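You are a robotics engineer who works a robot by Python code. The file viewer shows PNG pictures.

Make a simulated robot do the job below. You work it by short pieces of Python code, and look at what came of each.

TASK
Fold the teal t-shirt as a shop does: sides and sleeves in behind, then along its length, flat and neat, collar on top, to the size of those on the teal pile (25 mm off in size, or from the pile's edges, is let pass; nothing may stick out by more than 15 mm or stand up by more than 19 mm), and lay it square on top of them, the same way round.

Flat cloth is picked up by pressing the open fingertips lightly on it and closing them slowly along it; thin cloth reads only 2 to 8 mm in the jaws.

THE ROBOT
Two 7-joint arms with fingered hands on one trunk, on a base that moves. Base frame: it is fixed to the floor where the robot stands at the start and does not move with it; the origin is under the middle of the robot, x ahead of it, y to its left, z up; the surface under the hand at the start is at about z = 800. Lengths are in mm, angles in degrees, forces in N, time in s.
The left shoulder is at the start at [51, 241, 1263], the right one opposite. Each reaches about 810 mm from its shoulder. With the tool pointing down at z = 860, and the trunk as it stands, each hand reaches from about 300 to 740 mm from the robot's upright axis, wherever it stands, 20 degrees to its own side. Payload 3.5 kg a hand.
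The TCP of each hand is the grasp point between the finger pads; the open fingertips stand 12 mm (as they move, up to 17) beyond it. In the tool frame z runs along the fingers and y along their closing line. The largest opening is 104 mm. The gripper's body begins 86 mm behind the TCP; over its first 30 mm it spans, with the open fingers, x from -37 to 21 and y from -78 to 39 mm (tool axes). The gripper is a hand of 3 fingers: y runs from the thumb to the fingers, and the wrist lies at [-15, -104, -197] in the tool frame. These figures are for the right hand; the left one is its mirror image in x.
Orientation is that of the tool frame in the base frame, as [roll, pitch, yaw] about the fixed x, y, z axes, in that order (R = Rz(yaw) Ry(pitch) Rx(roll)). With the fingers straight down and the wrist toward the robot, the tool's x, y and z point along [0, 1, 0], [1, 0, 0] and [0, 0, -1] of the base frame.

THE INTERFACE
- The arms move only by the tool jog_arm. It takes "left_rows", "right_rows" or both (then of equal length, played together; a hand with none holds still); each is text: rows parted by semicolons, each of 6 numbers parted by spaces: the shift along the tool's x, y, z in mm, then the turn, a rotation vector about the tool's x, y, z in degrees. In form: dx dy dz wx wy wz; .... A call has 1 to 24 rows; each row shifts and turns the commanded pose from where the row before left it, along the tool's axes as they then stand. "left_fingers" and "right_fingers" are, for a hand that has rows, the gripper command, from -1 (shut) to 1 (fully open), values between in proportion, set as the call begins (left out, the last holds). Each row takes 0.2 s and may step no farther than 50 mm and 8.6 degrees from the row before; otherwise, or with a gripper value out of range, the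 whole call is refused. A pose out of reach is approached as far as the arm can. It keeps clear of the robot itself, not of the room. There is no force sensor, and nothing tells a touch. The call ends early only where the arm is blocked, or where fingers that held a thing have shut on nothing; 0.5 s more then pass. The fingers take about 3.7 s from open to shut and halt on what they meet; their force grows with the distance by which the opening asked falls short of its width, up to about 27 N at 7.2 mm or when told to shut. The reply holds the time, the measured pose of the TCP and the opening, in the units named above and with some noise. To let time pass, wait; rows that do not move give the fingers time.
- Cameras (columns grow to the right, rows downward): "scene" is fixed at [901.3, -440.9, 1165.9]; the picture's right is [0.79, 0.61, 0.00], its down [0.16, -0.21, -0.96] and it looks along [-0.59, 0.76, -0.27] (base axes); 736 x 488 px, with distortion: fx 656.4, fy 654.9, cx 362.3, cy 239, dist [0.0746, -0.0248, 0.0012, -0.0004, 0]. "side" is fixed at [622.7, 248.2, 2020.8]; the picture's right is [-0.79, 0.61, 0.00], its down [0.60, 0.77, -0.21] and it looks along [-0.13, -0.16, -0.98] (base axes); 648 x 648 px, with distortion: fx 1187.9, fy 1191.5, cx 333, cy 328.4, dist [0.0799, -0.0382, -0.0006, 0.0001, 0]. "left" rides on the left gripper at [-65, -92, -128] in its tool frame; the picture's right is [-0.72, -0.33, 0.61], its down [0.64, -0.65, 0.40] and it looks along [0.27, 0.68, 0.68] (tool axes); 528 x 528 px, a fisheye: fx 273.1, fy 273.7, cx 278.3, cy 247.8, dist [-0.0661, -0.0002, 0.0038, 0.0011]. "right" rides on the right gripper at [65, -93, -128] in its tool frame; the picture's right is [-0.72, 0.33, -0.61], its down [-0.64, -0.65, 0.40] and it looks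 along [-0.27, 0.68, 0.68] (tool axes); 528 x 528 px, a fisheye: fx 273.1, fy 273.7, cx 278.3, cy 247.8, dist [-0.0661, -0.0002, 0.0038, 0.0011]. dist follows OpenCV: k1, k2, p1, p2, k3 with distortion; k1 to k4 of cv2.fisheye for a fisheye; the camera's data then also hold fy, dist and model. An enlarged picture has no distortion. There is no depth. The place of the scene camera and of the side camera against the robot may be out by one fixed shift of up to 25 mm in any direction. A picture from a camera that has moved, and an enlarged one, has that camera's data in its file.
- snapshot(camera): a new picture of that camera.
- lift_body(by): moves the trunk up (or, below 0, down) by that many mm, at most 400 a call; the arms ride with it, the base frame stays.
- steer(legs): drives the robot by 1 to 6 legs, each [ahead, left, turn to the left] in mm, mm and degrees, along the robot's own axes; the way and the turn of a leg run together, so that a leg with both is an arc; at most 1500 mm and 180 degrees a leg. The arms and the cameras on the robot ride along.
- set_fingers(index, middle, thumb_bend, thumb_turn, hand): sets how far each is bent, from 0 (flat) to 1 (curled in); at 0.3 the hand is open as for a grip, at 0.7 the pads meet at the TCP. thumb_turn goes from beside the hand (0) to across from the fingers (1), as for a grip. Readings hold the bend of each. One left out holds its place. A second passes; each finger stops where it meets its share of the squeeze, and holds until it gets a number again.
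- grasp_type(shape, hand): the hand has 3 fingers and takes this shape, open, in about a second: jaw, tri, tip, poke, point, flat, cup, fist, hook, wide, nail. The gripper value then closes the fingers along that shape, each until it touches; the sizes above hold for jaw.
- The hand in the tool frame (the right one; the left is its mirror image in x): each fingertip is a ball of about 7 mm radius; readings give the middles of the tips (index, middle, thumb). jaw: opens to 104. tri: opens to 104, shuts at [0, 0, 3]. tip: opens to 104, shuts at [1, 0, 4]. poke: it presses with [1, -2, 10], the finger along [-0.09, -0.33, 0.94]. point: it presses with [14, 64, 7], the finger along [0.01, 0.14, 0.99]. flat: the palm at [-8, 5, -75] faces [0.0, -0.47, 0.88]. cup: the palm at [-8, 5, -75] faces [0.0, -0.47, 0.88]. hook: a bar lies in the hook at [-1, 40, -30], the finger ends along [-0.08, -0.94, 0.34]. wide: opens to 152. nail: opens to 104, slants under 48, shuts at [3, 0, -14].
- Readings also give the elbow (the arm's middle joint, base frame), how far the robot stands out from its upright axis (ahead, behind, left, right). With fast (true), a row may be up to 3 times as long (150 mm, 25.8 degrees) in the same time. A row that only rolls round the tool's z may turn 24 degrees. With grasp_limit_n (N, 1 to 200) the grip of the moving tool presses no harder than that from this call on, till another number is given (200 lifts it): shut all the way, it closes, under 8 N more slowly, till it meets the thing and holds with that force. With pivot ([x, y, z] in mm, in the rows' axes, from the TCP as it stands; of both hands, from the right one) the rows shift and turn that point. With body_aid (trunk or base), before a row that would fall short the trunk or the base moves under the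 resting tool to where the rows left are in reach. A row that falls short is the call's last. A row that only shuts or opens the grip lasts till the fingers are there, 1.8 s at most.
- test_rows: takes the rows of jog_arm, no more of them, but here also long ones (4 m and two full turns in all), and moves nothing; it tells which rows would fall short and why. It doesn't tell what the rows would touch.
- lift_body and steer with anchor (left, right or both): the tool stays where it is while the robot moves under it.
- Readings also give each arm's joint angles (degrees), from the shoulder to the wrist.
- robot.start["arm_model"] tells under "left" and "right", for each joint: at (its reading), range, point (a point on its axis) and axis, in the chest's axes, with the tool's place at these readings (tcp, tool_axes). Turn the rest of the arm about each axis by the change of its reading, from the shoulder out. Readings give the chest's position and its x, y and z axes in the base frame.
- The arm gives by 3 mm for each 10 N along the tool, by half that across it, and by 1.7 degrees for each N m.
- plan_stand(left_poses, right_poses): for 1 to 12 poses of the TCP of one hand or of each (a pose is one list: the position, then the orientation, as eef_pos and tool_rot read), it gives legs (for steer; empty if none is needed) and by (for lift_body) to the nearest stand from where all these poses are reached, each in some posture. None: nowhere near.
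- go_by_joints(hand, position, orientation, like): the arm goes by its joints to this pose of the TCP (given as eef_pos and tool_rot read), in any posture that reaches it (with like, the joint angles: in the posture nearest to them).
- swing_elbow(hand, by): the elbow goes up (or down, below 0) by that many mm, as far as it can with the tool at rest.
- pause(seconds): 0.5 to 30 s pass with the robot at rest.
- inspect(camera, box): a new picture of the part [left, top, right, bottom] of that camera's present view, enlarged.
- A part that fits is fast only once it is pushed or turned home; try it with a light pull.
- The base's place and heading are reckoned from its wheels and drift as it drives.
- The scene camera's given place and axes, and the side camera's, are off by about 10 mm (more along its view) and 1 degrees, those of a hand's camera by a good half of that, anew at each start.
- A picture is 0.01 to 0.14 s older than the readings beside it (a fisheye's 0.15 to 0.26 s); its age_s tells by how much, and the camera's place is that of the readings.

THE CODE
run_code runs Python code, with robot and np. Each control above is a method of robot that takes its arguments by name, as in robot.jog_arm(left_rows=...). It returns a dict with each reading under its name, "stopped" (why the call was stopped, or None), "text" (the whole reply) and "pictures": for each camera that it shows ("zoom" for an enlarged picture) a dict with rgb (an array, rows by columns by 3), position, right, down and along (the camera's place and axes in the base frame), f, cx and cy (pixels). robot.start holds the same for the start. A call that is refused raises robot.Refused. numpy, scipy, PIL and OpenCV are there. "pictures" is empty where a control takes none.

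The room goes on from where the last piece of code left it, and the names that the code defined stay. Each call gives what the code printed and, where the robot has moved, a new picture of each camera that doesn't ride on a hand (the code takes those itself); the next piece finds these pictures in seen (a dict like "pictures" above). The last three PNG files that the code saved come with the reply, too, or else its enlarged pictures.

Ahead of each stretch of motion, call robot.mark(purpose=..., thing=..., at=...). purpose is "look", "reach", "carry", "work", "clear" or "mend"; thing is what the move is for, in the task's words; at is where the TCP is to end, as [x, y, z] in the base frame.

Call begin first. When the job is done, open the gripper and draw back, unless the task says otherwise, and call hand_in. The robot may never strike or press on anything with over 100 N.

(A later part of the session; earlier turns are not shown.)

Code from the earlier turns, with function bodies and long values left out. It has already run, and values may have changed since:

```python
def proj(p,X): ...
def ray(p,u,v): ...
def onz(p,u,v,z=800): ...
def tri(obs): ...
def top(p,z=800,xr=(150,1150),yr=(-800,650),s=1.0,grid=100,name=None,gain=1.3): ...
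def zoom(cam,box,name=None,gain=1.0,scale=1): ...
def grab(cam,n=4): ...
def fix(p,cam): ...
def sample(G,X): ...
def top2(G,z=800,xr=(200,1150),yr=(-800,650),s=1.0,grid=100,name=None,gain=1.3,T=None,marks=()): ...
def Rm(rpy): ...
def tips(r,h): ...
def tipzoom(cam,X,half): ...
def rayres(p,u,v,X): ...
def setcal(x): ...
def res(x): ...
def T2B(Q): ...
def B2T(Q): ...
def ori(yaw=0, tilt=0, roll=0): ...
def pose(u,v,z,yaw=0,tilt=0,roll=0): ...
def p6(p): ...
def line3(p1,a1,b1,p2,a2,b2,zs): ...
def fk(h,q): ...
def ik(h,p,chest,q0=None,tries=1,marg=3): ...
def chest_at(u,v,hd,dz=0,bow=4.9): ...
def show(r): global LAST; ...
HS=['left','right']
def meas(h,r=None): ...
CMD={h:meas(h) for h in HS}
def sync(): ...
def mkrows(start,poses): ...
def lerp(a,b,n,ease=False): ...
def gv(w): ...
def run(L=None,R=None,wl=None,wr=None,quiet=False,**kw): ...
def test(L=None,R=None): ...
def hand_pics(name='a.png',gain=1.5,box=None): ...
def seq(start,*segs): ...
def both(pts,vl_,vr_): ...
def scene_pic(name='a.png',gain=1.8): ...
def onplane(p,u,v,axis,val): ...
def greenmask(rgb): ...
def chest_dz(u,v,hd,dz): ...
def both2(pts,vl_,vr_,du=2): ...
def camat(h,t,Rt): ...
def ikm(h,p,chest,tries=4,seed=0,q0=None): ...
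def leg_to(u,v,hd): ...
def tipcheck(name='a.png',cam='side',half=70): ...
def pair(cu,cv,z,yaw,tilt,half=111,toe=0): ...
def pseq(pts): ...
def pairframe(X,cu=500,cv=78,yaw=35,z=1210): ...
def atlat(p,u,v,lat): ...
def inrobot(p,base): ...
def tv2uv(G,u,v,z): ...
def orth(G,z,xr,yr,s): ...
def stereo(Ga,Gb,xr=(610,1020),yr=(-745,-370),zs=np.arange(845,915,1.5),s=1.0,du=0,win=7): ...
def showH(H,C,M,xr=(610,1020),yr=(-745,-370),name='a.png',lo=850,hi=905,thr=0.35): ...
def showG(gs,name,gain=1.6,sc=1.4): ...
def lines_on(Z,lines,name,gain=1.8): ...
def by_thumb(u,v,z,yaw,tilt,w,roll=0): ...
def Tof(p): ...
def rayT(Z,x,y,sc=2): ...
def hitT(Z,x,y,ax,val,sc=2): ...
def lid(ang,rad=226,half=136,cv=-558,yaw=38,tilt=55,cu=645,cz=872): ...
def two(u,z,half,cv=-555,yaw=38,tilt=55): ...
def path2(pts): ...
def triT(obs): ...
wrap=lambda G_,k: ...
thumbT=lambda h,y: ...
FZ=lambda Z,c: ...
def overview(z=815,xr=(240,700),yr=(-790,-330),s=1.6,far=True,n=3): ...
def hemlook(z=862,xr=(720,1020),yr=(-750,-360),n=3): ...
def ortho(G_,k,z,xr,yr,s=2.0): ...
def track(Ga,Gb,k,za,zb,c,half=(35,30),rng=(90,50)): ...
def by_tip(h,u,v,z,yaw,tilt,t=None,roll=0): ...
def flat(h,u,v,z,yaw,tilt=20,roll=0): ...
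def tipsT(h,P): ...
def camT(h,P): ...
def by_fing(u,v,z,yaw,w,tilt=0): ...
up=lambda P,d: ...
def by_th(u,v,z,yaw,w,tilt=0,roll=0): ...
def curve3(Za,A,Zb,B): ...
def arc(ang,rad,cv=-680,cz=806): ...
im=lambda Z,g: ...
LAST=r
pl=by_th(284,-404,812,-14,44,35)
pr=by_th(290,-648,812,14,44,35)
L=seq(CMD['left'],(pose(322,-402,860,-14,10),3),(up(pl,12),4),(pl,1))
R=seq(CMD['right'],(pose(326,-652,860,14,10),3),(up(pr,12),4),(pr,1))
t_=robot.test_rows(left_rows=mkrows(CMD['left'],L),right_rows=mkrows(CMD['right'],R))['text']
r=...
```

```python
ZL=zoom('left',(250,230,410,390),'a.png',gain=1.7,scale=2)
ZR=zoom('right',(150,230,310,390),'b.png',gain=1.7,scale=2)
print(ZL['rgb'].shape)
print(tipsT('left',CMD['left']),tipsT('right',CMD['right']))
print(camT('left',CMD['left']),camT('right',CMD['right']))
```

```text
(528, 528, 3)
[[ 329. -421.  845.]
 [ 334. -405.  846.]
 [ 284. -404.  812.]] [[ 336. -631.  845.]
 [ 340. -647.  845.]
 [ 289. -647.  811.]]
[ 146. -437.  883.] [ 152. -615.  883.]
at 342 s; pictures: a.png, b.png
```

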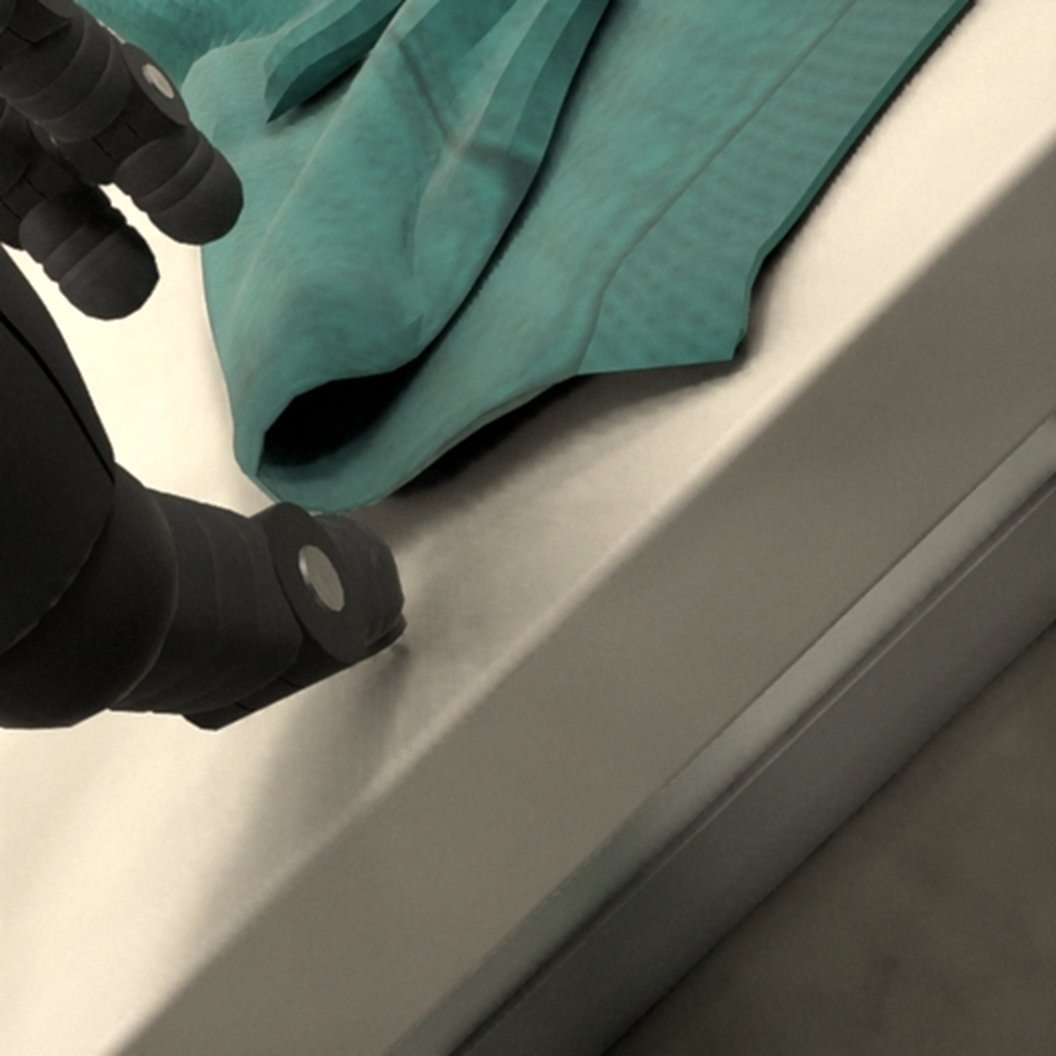

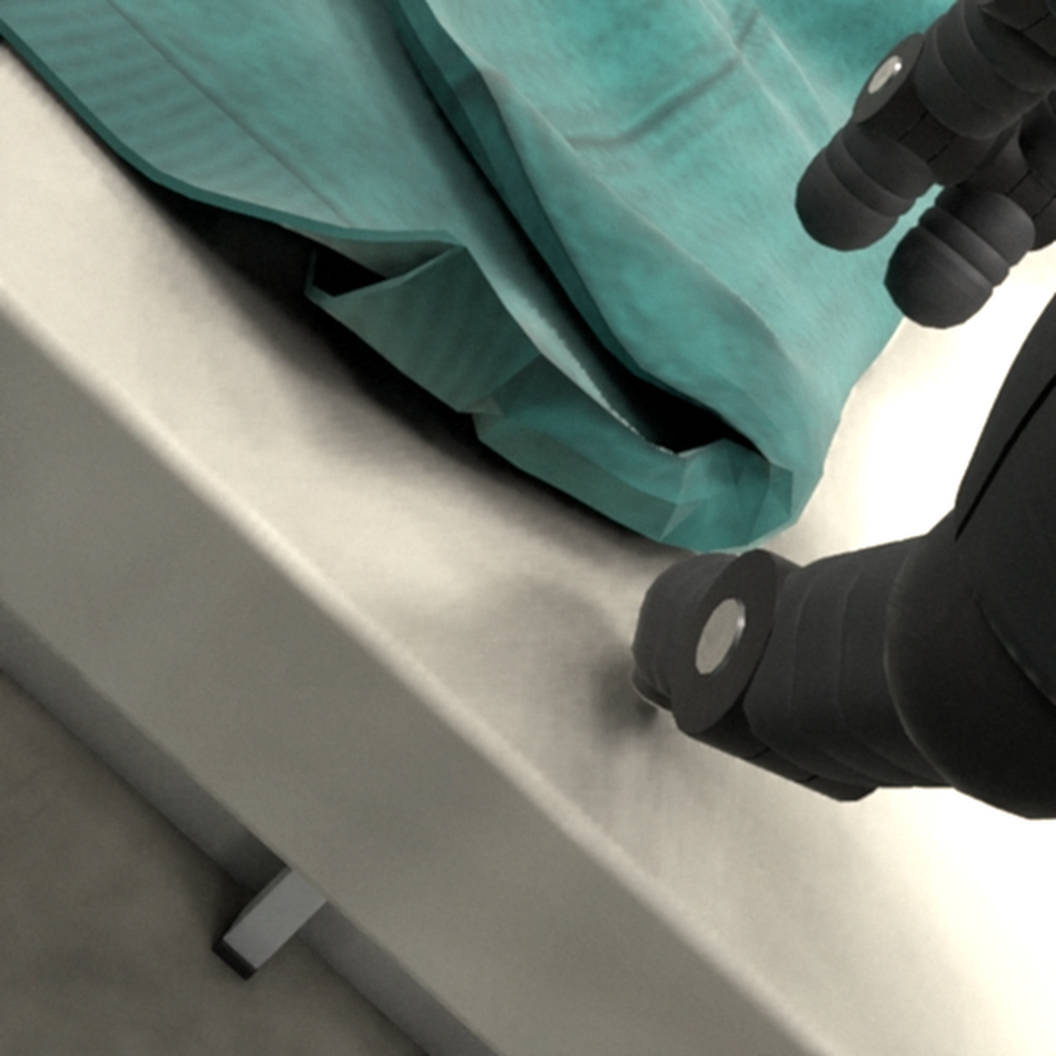

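```python
CH=chest_dz(115,-535,0,-110)
print(B2T(CH[0]))
def maxu(h,f,lo=820,hi=1060):
    for k in range(7):
        m=(lo+hi)/2
        e,q,el=ikm(h,f(m),CH,tries=2)
        if e<2.5: lo=m; b=(q,el)
        else: hi=m
    return round(lo),b
for tilt in (0,15,25,35,45,55):
    for yaw in (0,-14,14):
        try: print('jaw',tilt,yaw,maxu('left',lambda u:pose(u,-442,888,yaw,tilt)))
        except Exception as e: print(tilt,yaw,'none')
for tilt in (0,10,20,30):
    print('flat',tilt,maxu('left',lambda u:flat('left',u,-450,880,0,tilt),hi=1150))
```

```text
[ 174.14909131 -535.         1154.4       ]
jaw 0 0 (865, (array([ 91,  -8, -75,  12,  57, -51,  25]), array([ 487, -361, 1116])))
jaw 0 -14 (863, (array([ 90,  -6, -56,  12,  52, -50,   2]), array([ 490, -349, 1116])))
jaw 0 14 (858, (array([ 91, -10, -78,  13,  50, -56,  45]), array([ 484, -374, 1116])))
jaw 15 0 (906, (array([ 88,  -7, -76,  12,  45, -35,  35]), array([ 485, -361, 1099])))
jaw 15 -14 (906, (array([ 87,  -4, -67,  12,  62, -31,   3]), array([ 488, -343, 1099])))
jaw 15 14 (895, (array([ 88, -11, -79,  13,  32, -45,  58]), array([ 480, -379, 1099])))
jaw 25 0 (927, (array([ 85,  -7, -77,  12,  28, -25,  51]), array([ 482, -361, 1084])))
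jaw 25 -14 (927, (array([ 85,  -3, -73,  12,  66, -17,   3]), array([ 486, -340, 1084])))
jaw 25 14 (912, (array([ 85, -11, -79,  13,  15, -40,  73]), array([ 476, -382, 1083])))
jaw 35 0 (938, (array([ 82,  -7, -77,  12,  -4, -19,  82]), array([ 477, -361, 1067])))
jaw 35 -14 (938, (array([ 81,  -3, -71,  12,  57,  -4,  10]), array([ 482, -337, 1067])))
jaw 35 14 (923, (array([ 81, -13, -71,  12, -14, -37,  89]), array([ 470, -386, 1067])))
jaw 45 0 (942, (array([ 77,  -8, -69,  12, -50, -21, 117]), array([ 471, -362, 1048])))
jaw 45 -14 (942, (array([ 79,  -2, -85,  13, -91, -11, 171]), array([ 476, -332, 1048])))
jaw 45 14 (923, (array([ 77, -13, -79,  12, -29, -40, 108]), array([ 463, -388, 1048])))
jaw 55 0 (934, (array([ 73,  -8, -72,  12, -73, -30, 140]), array([ 463, -361, 1029])))
jaw 55 -14 (934, (array([ 75,   0, -88,  16, -91, -25, 172]), array([ 469, -324, 1028])))
jaw 55 14 (914, (array([ 73, -13, -75,  12, -51, -46, 122]), array([ 454, -389, 1028])))
flat 0 (954, (array([ 88,  -7, -76,  12,  58, -48,  26]), array([ 486, -360, 1101])))
flat 10 (975, (array([ 85,  -7, -76,  12,  47, -36,  33]), array([ 482, -360, 1082])))
flat 20 (982, (array([ 80,  -7, -76,  13,  28, -25,  50]), array([ 476, -359, 1060])))
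flat 30 (980, (array([ 75,  -7, -69,  12, -13, -19,  81]), array([ 467, -360, 1037])))
at 342 s; pictures: none, as the robot has not moved
```

```python
robot.mark(purpose='reach',thing='teal t-shirt (both shoulders)',at=[float(x) for x in T2B([335,-414,822])])
w=43
L=seq(CMD['left'],(by_th(290,-421,808.5,-14,w,35),2),(by_th(318,-422,808.8,-14,w,35),5),(by_th(325,-418,815,-14,w,35),2))
R=seq(CMD['right'],(by_th(293,-631,808.5,14,w,35),2),(by_th(322,-631,808.8,14,w,35),5),(by_th(330,-636,815,14,w,35),2))
test(L,R)
r=run(L,R)
ZL=zoom('left',(250,230,410,390),'a.png',gain=1.7,scale=2)
ZR=zoom('right',(150,230,310,390),'b.png',gain=1.7,scale=2)
hand_pics('c.png',1.6);
```

```text
every row is in reach
left fingertips at the last pose, as now bent (base frame): [[409.0, -400.0, 847.0], [411.0, -383.0, 847.0], [361.0, -387.0, 814.0]]
right fingertips at the last pose, as now bent (base frame): [[430.0, -583.0, 847.0], [435.0, -599.0, 847.0], [386.0, -604.0, 814.0]]
left T [ 347.3 -422.9  834.4] rot [145.0, -0.1, 81.2] w 43.9 q [55.3, 46.9, -93.7, 129.5, -30.3, -72.0, 91.8] elb [126. -88. 992.] tips [[-6.1, 28.6, 3.1], [11.4, 29.8, 3.4], [0.0, -29.7, 2.9]]
right T [ 352.3 -631.2  834.2] rot [144.9, -0.1, 109.1] w 44.2 q [61.3, 45.2, -99.3, 128.0, -29.0, -72.7, 95.2] elb [ 137. -964. 1004.] tips [[5.7, 29.0, 3.8], [-11.2, 29.5, 4.0], [0.7, -30.5, 3.7]]
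stopped None t 344.1 base [-70.6, -537.2, 4.8] chest [ -58. -528. 1156.] bow 9.9 [-250.0, 504.0]
at 344 s; pictures: scene, side, a.png, b.png, c.png
```

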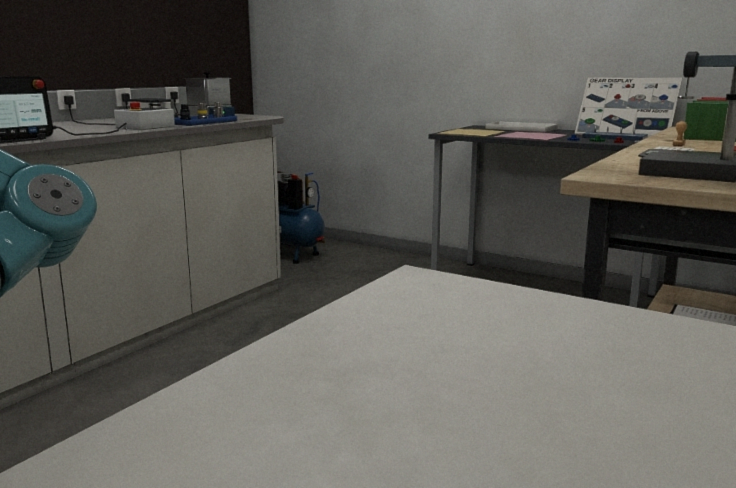

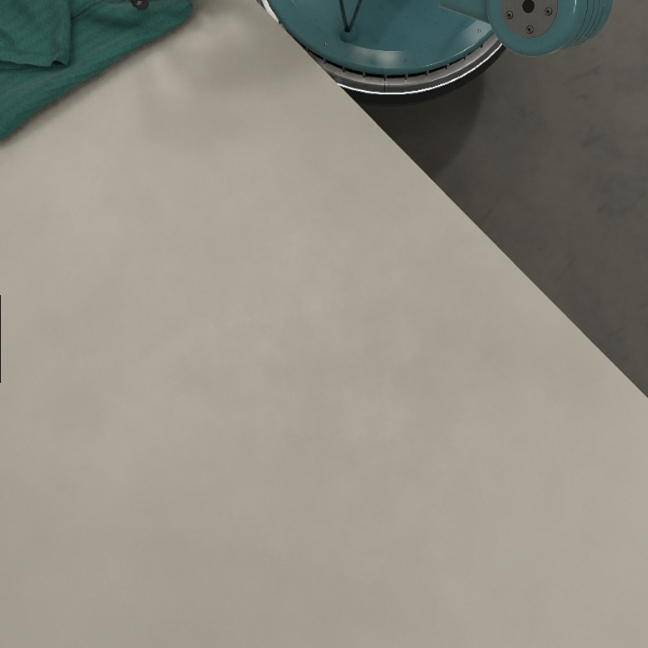

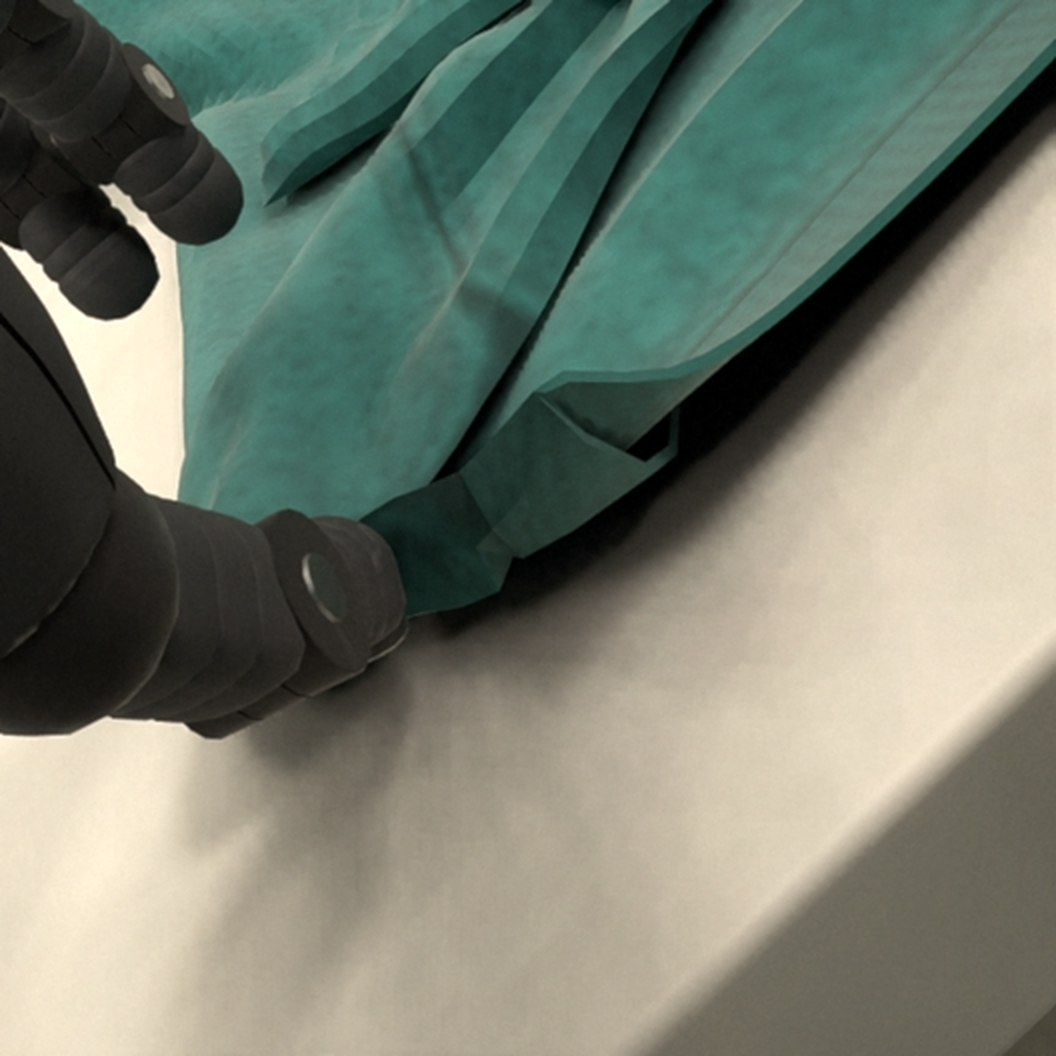

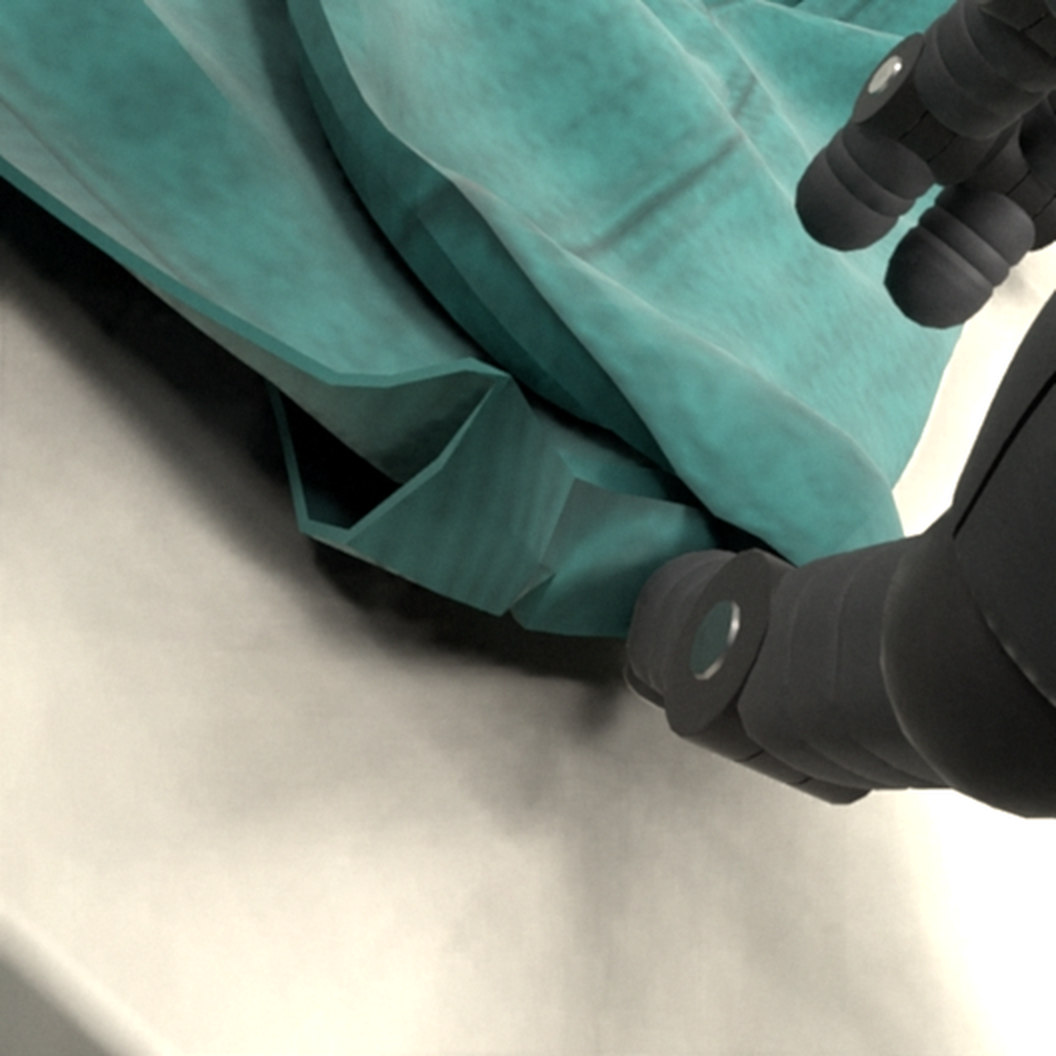

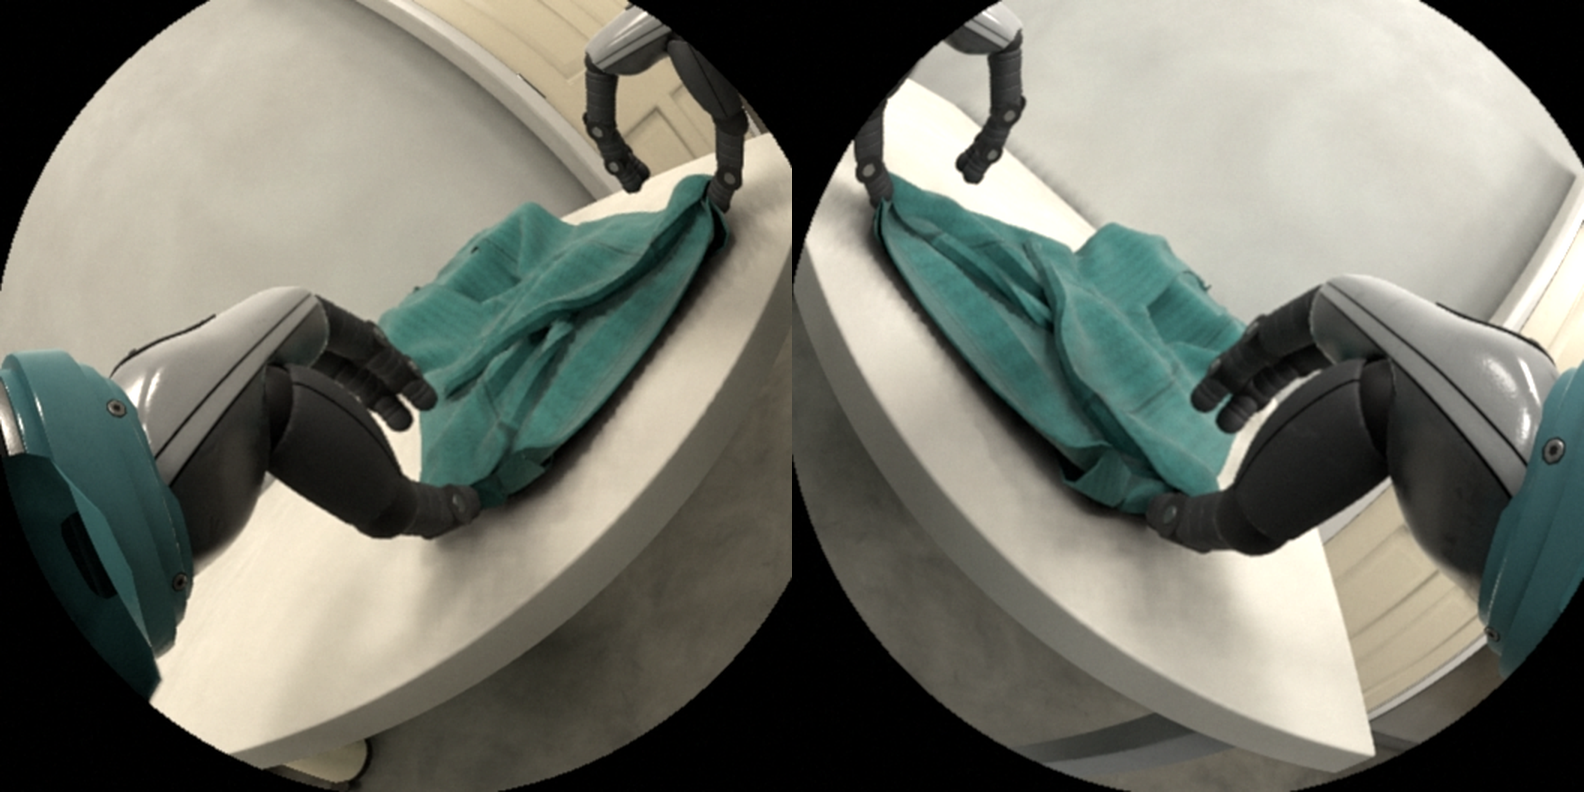

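```python
ZLx=zoom('right',(20,60,130,170),'a.png',gain=1.7,scale=2)
ZRx=zoom('left',(400,65,510,175),'b.png',gain=1.7,scale=2)
print(tipsT('left',CMD['left']),tipsT('right',CMD['right']))
```

```text
[[ 369. -435.  848.]
 [ 375. -419.  848.]
 [ 324. -418.  815.]] [[ 375. -619.  848.]
 [ 380. -635.  848.]
 [ 329. -636.  814.]]
at 344 s; pictures: a.png, b.png
```

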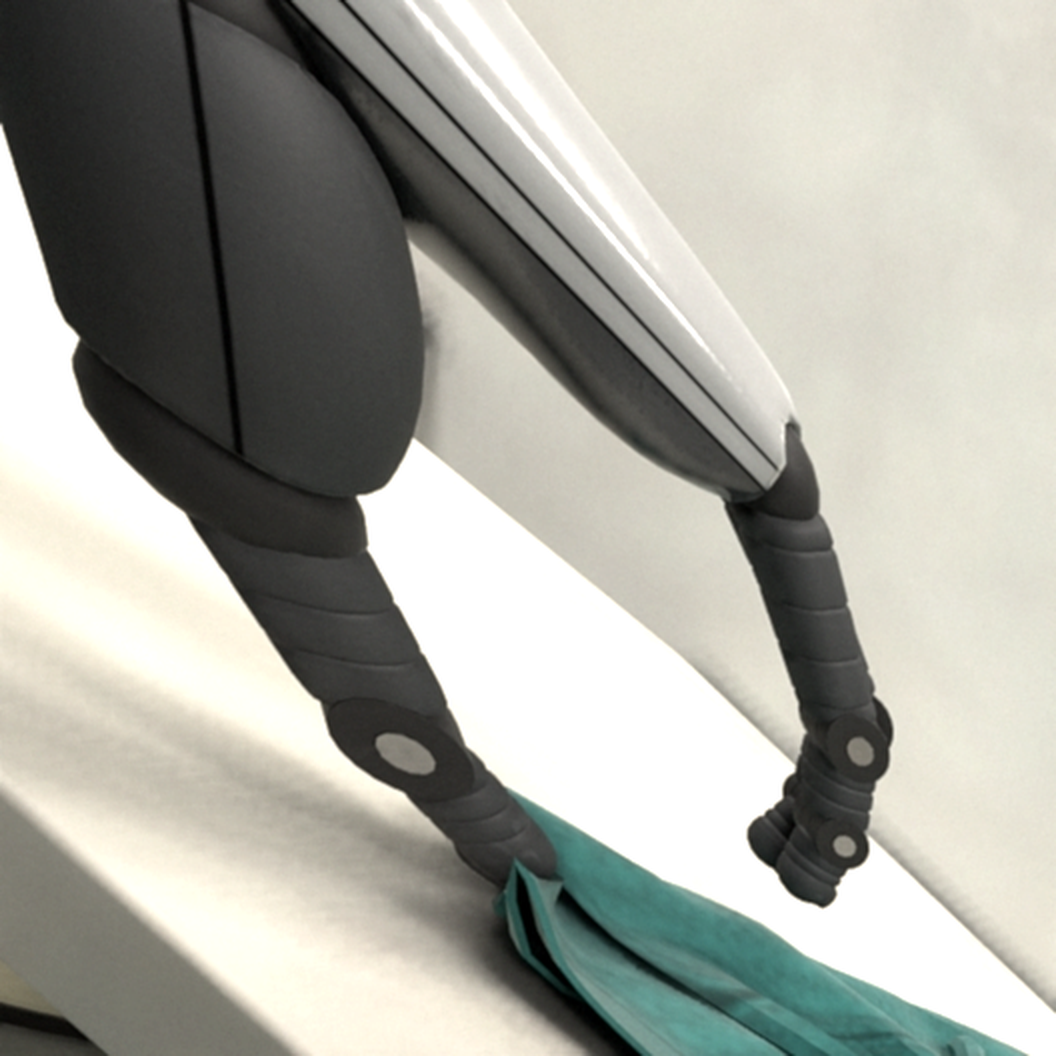

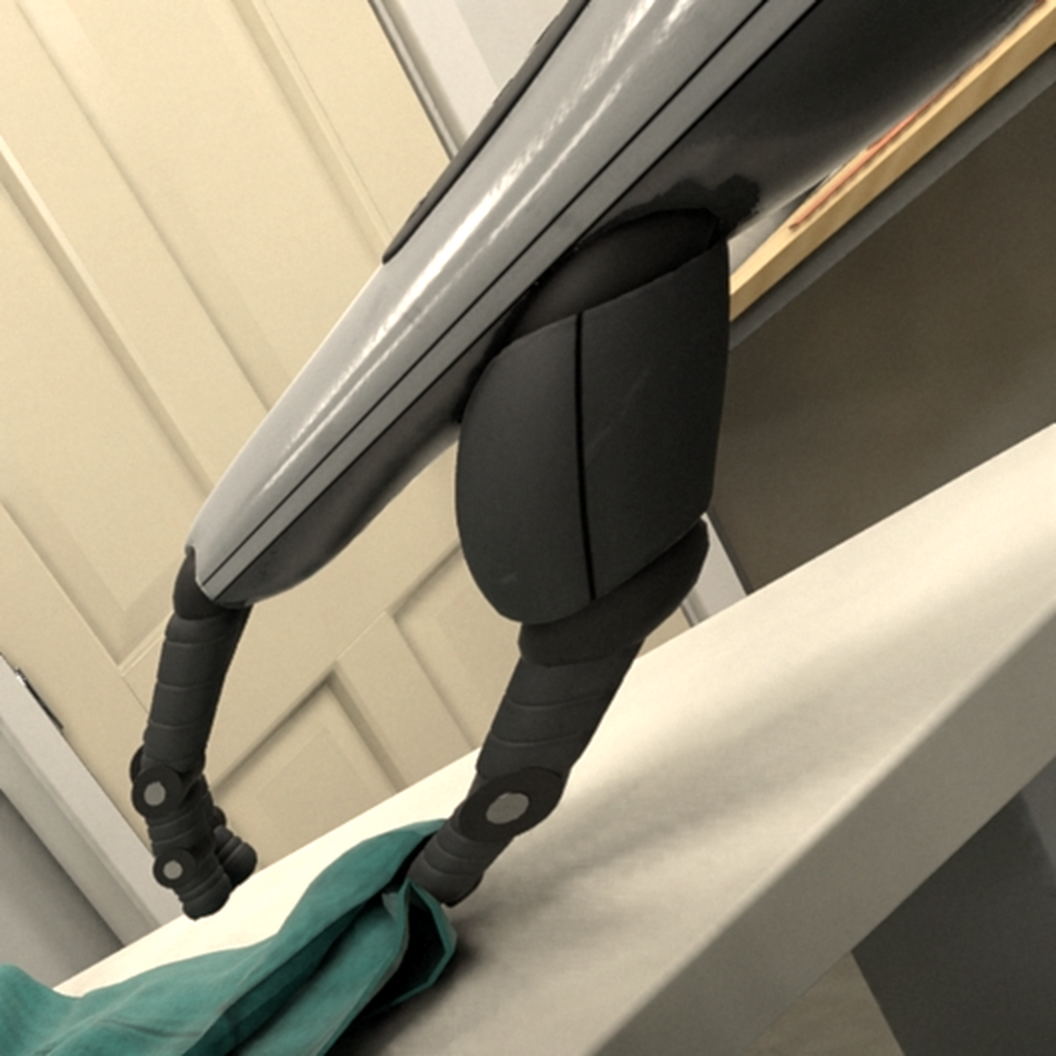

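```python
w=31
L=seq(CMD['left'],(by_th(323,-415,810.5,-10,w+4,14),3),(by_th(322,-413,808.6,-8,w,3),3))
R=seq(CMD['right'],(by_th(328,-639,810.5,10,w+4,14),3),(by_th(327,-641,808.6,8,w,3),3))
print(Tof(L[-1]),Tof(R[-1]))
test(L,R)
r=run(L,R,wl=w,wr=w)
print(tipsT('left',meas('left')),tipsT('right',meas('right')))
ZL=zoom('left',(250,230,410,390),'a.png',gain=1.7,scale=2)
ZR=zoom('right',(150,230,310,390),'b.png',gain=1.7,scale=2)
hand_pics('c.png',1.6);
```

```text
[ 344.6 -416.2  812.8] [ 349.6 -637.8  812.8]
every row is in reach
left fingertips at the last pose, as now bent (base frame): [[410.0, -390.0, 810.0], [411.0, -373.0, 810.0], [352.0, -381.0, 808.0]]
right fingertips at the last pose, as now bent (base frame): [[433.0, -592.0, 810.0], [437.0, -608.0, 810.0], [377.0, -611.0, 808.0]]
left T [ 345.3 -416.1  813.9] rot [176.8, 0.1, 87.1] w 20.6 q [68.1, 41.2, -86.6, 124.0, 21.1, -79.1, 79.3] elb [ 175. -112. 1026.] tips [[-6.1, 15.1, 3.3], [11.0, 16.7, 4.3], [-0.2, -15.6, 0.9]]
right T [ 349.7 -637.8  814.2] rot [176.9, 0.1, 103.4] w 21.6 q [73.0, 39.6, -91.3, 122.1, 23.0, -77.2, 81.3] elb [ 181. -940. 1040.] tips [[6.5, 12.7, 2.7], [-10.5, 17.3, 2.9], [0.9, -15.5, 2.0]]
stopped None t 345.8 base [-70.6, -537.2, 4.8] chest [ -59. -528. 1157.] bow 9.8 [-250.0, 504.0]
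[[ 360. -424.  811.]
 [ 364. -408.  811.]
 [ 330. -414.  812.]] [[ 362. -630.  812.]
 [ 369. -646.  812.]
 [ 334. -639.  811.]]
at 346 s; pictures: scene, side, a.png, b.png, c.png
```

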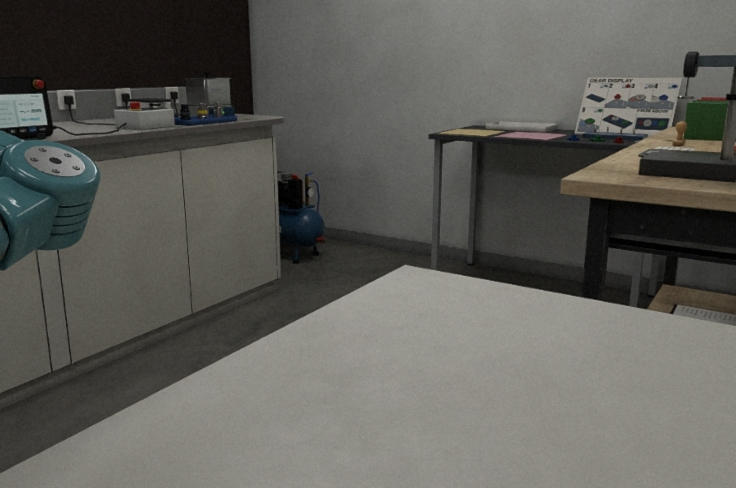

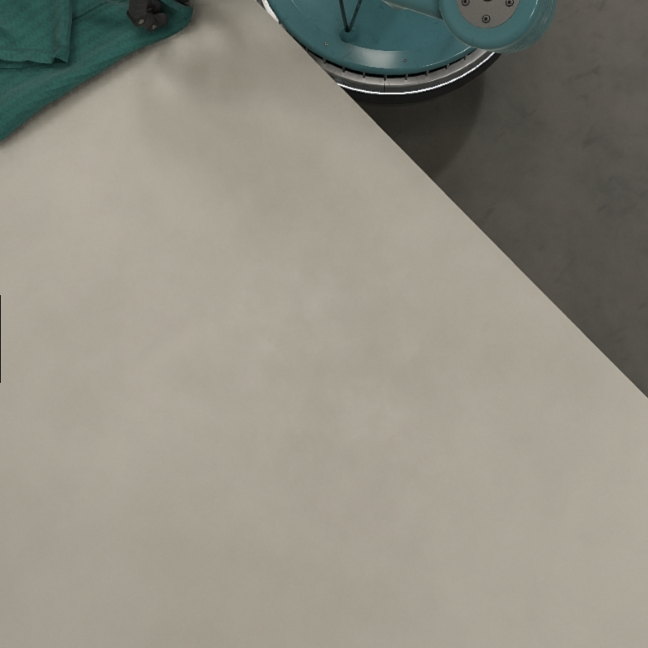

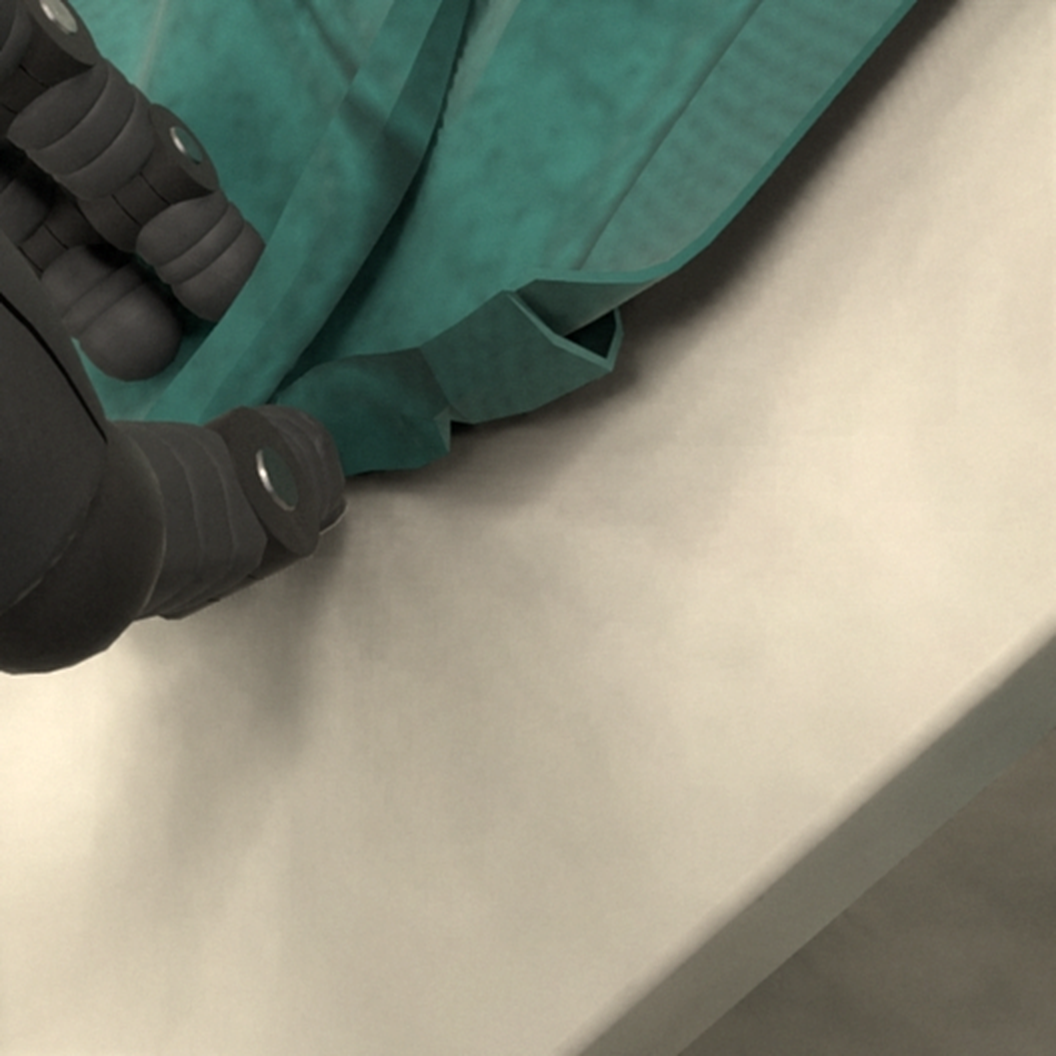

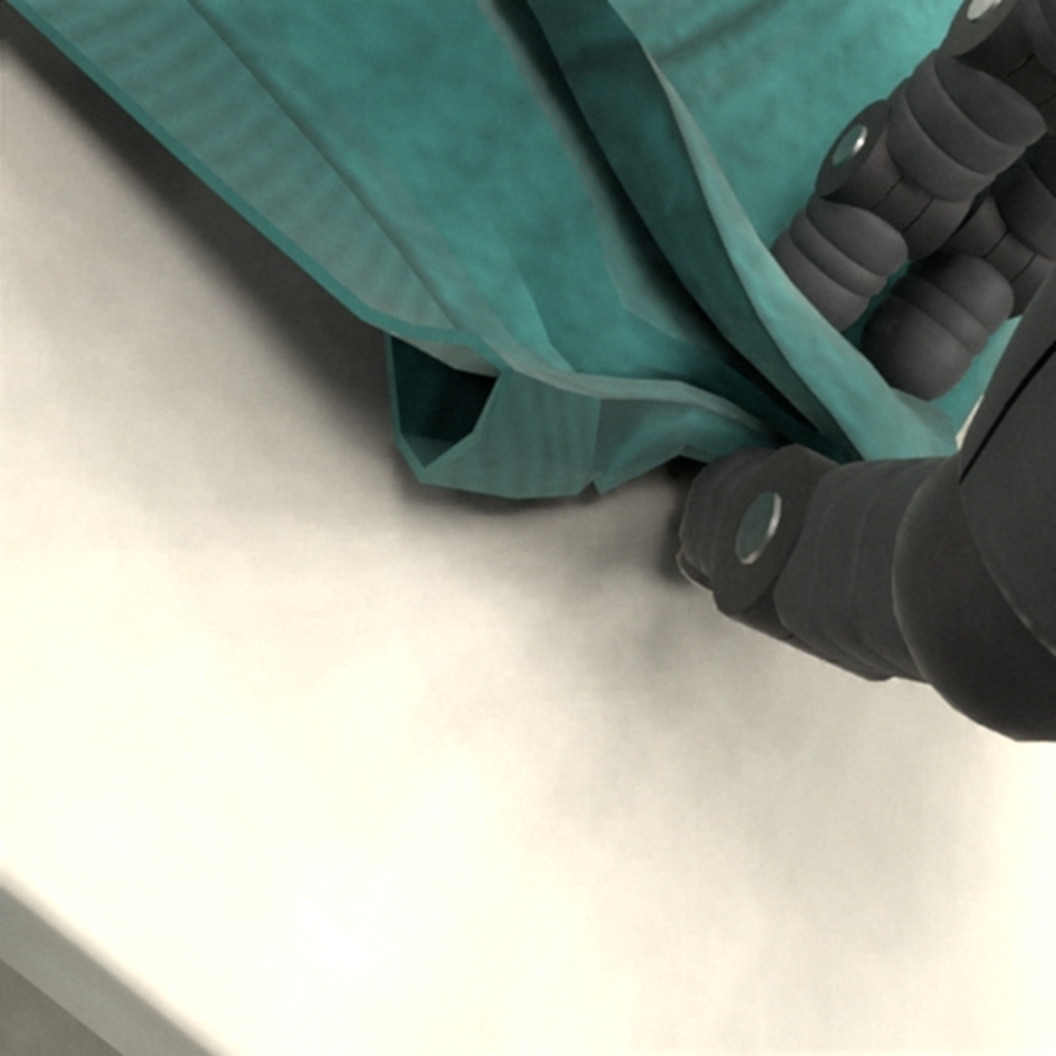

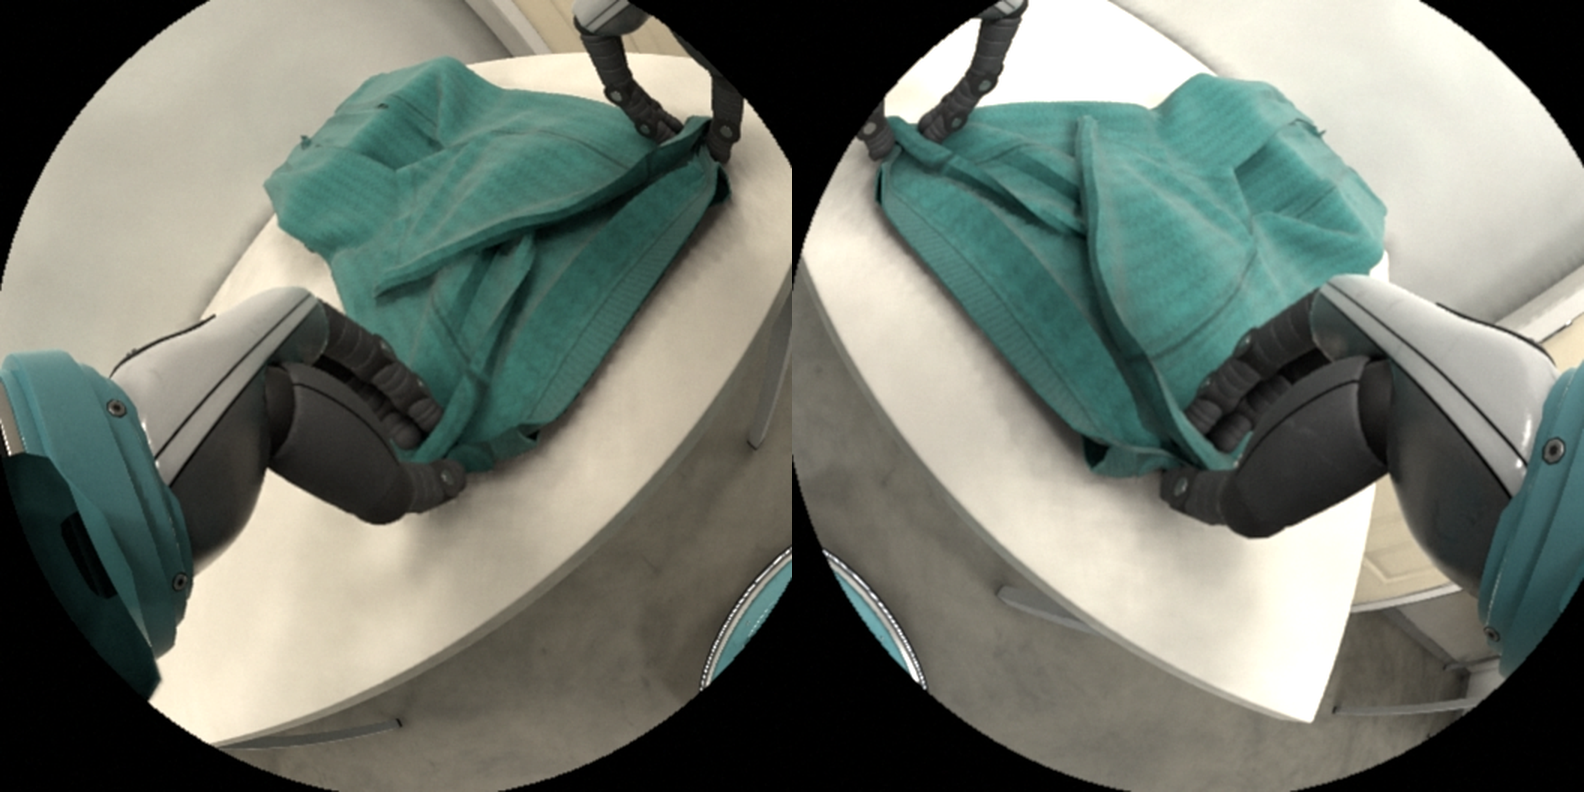

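```python
L=[CMD['left']]*6; R=[CMD['right']]*6
r=run(L,R,wl=0,wr=0,grasp_limit_n=20)
ZL=zoom('left',(250,230,410,390),'a.png',gain=1.7,scale=2)
ZR=zoom('right',(150,230,310,390),'b.png',gain=1.7,scale=2)
hand_pics('c.png',1.6);
```

```text
left T [ 345.4 -416.2  814.3] rot [176.7, 0.1, 87.2] w 5.3 q [68.1, 41.2, -86.6, 124.0, 21.1, -79.3, 79.3] elb [ 175. -112. 1026.] tips [[-7.0, 7.9, 3.9], [11.2, 6.6, 2.7], [-0.9, -6.0, 0.6]]
right T [ 350.2 -638.3  815.2] rot [176.8, 0.1, 103.3] w 7.7 q [73.1, 39.7, -91.2, 122.2, 23.0, -77.2, 81.3] elb [ 181. -941. 1040.] tips [[7.5, 7.6, 2.2], [-10.3, 9.0, 2.8], [1.3, -7.9, 0.4]]
stopped None t 348.2 base [-70.6, -537.2, 4.8] chest [ -59. -528. 1157.] bow 9.8 [-250.0, 504.0]
at 348 s; pictures: scene, side, a.png, b.png, c.png
```

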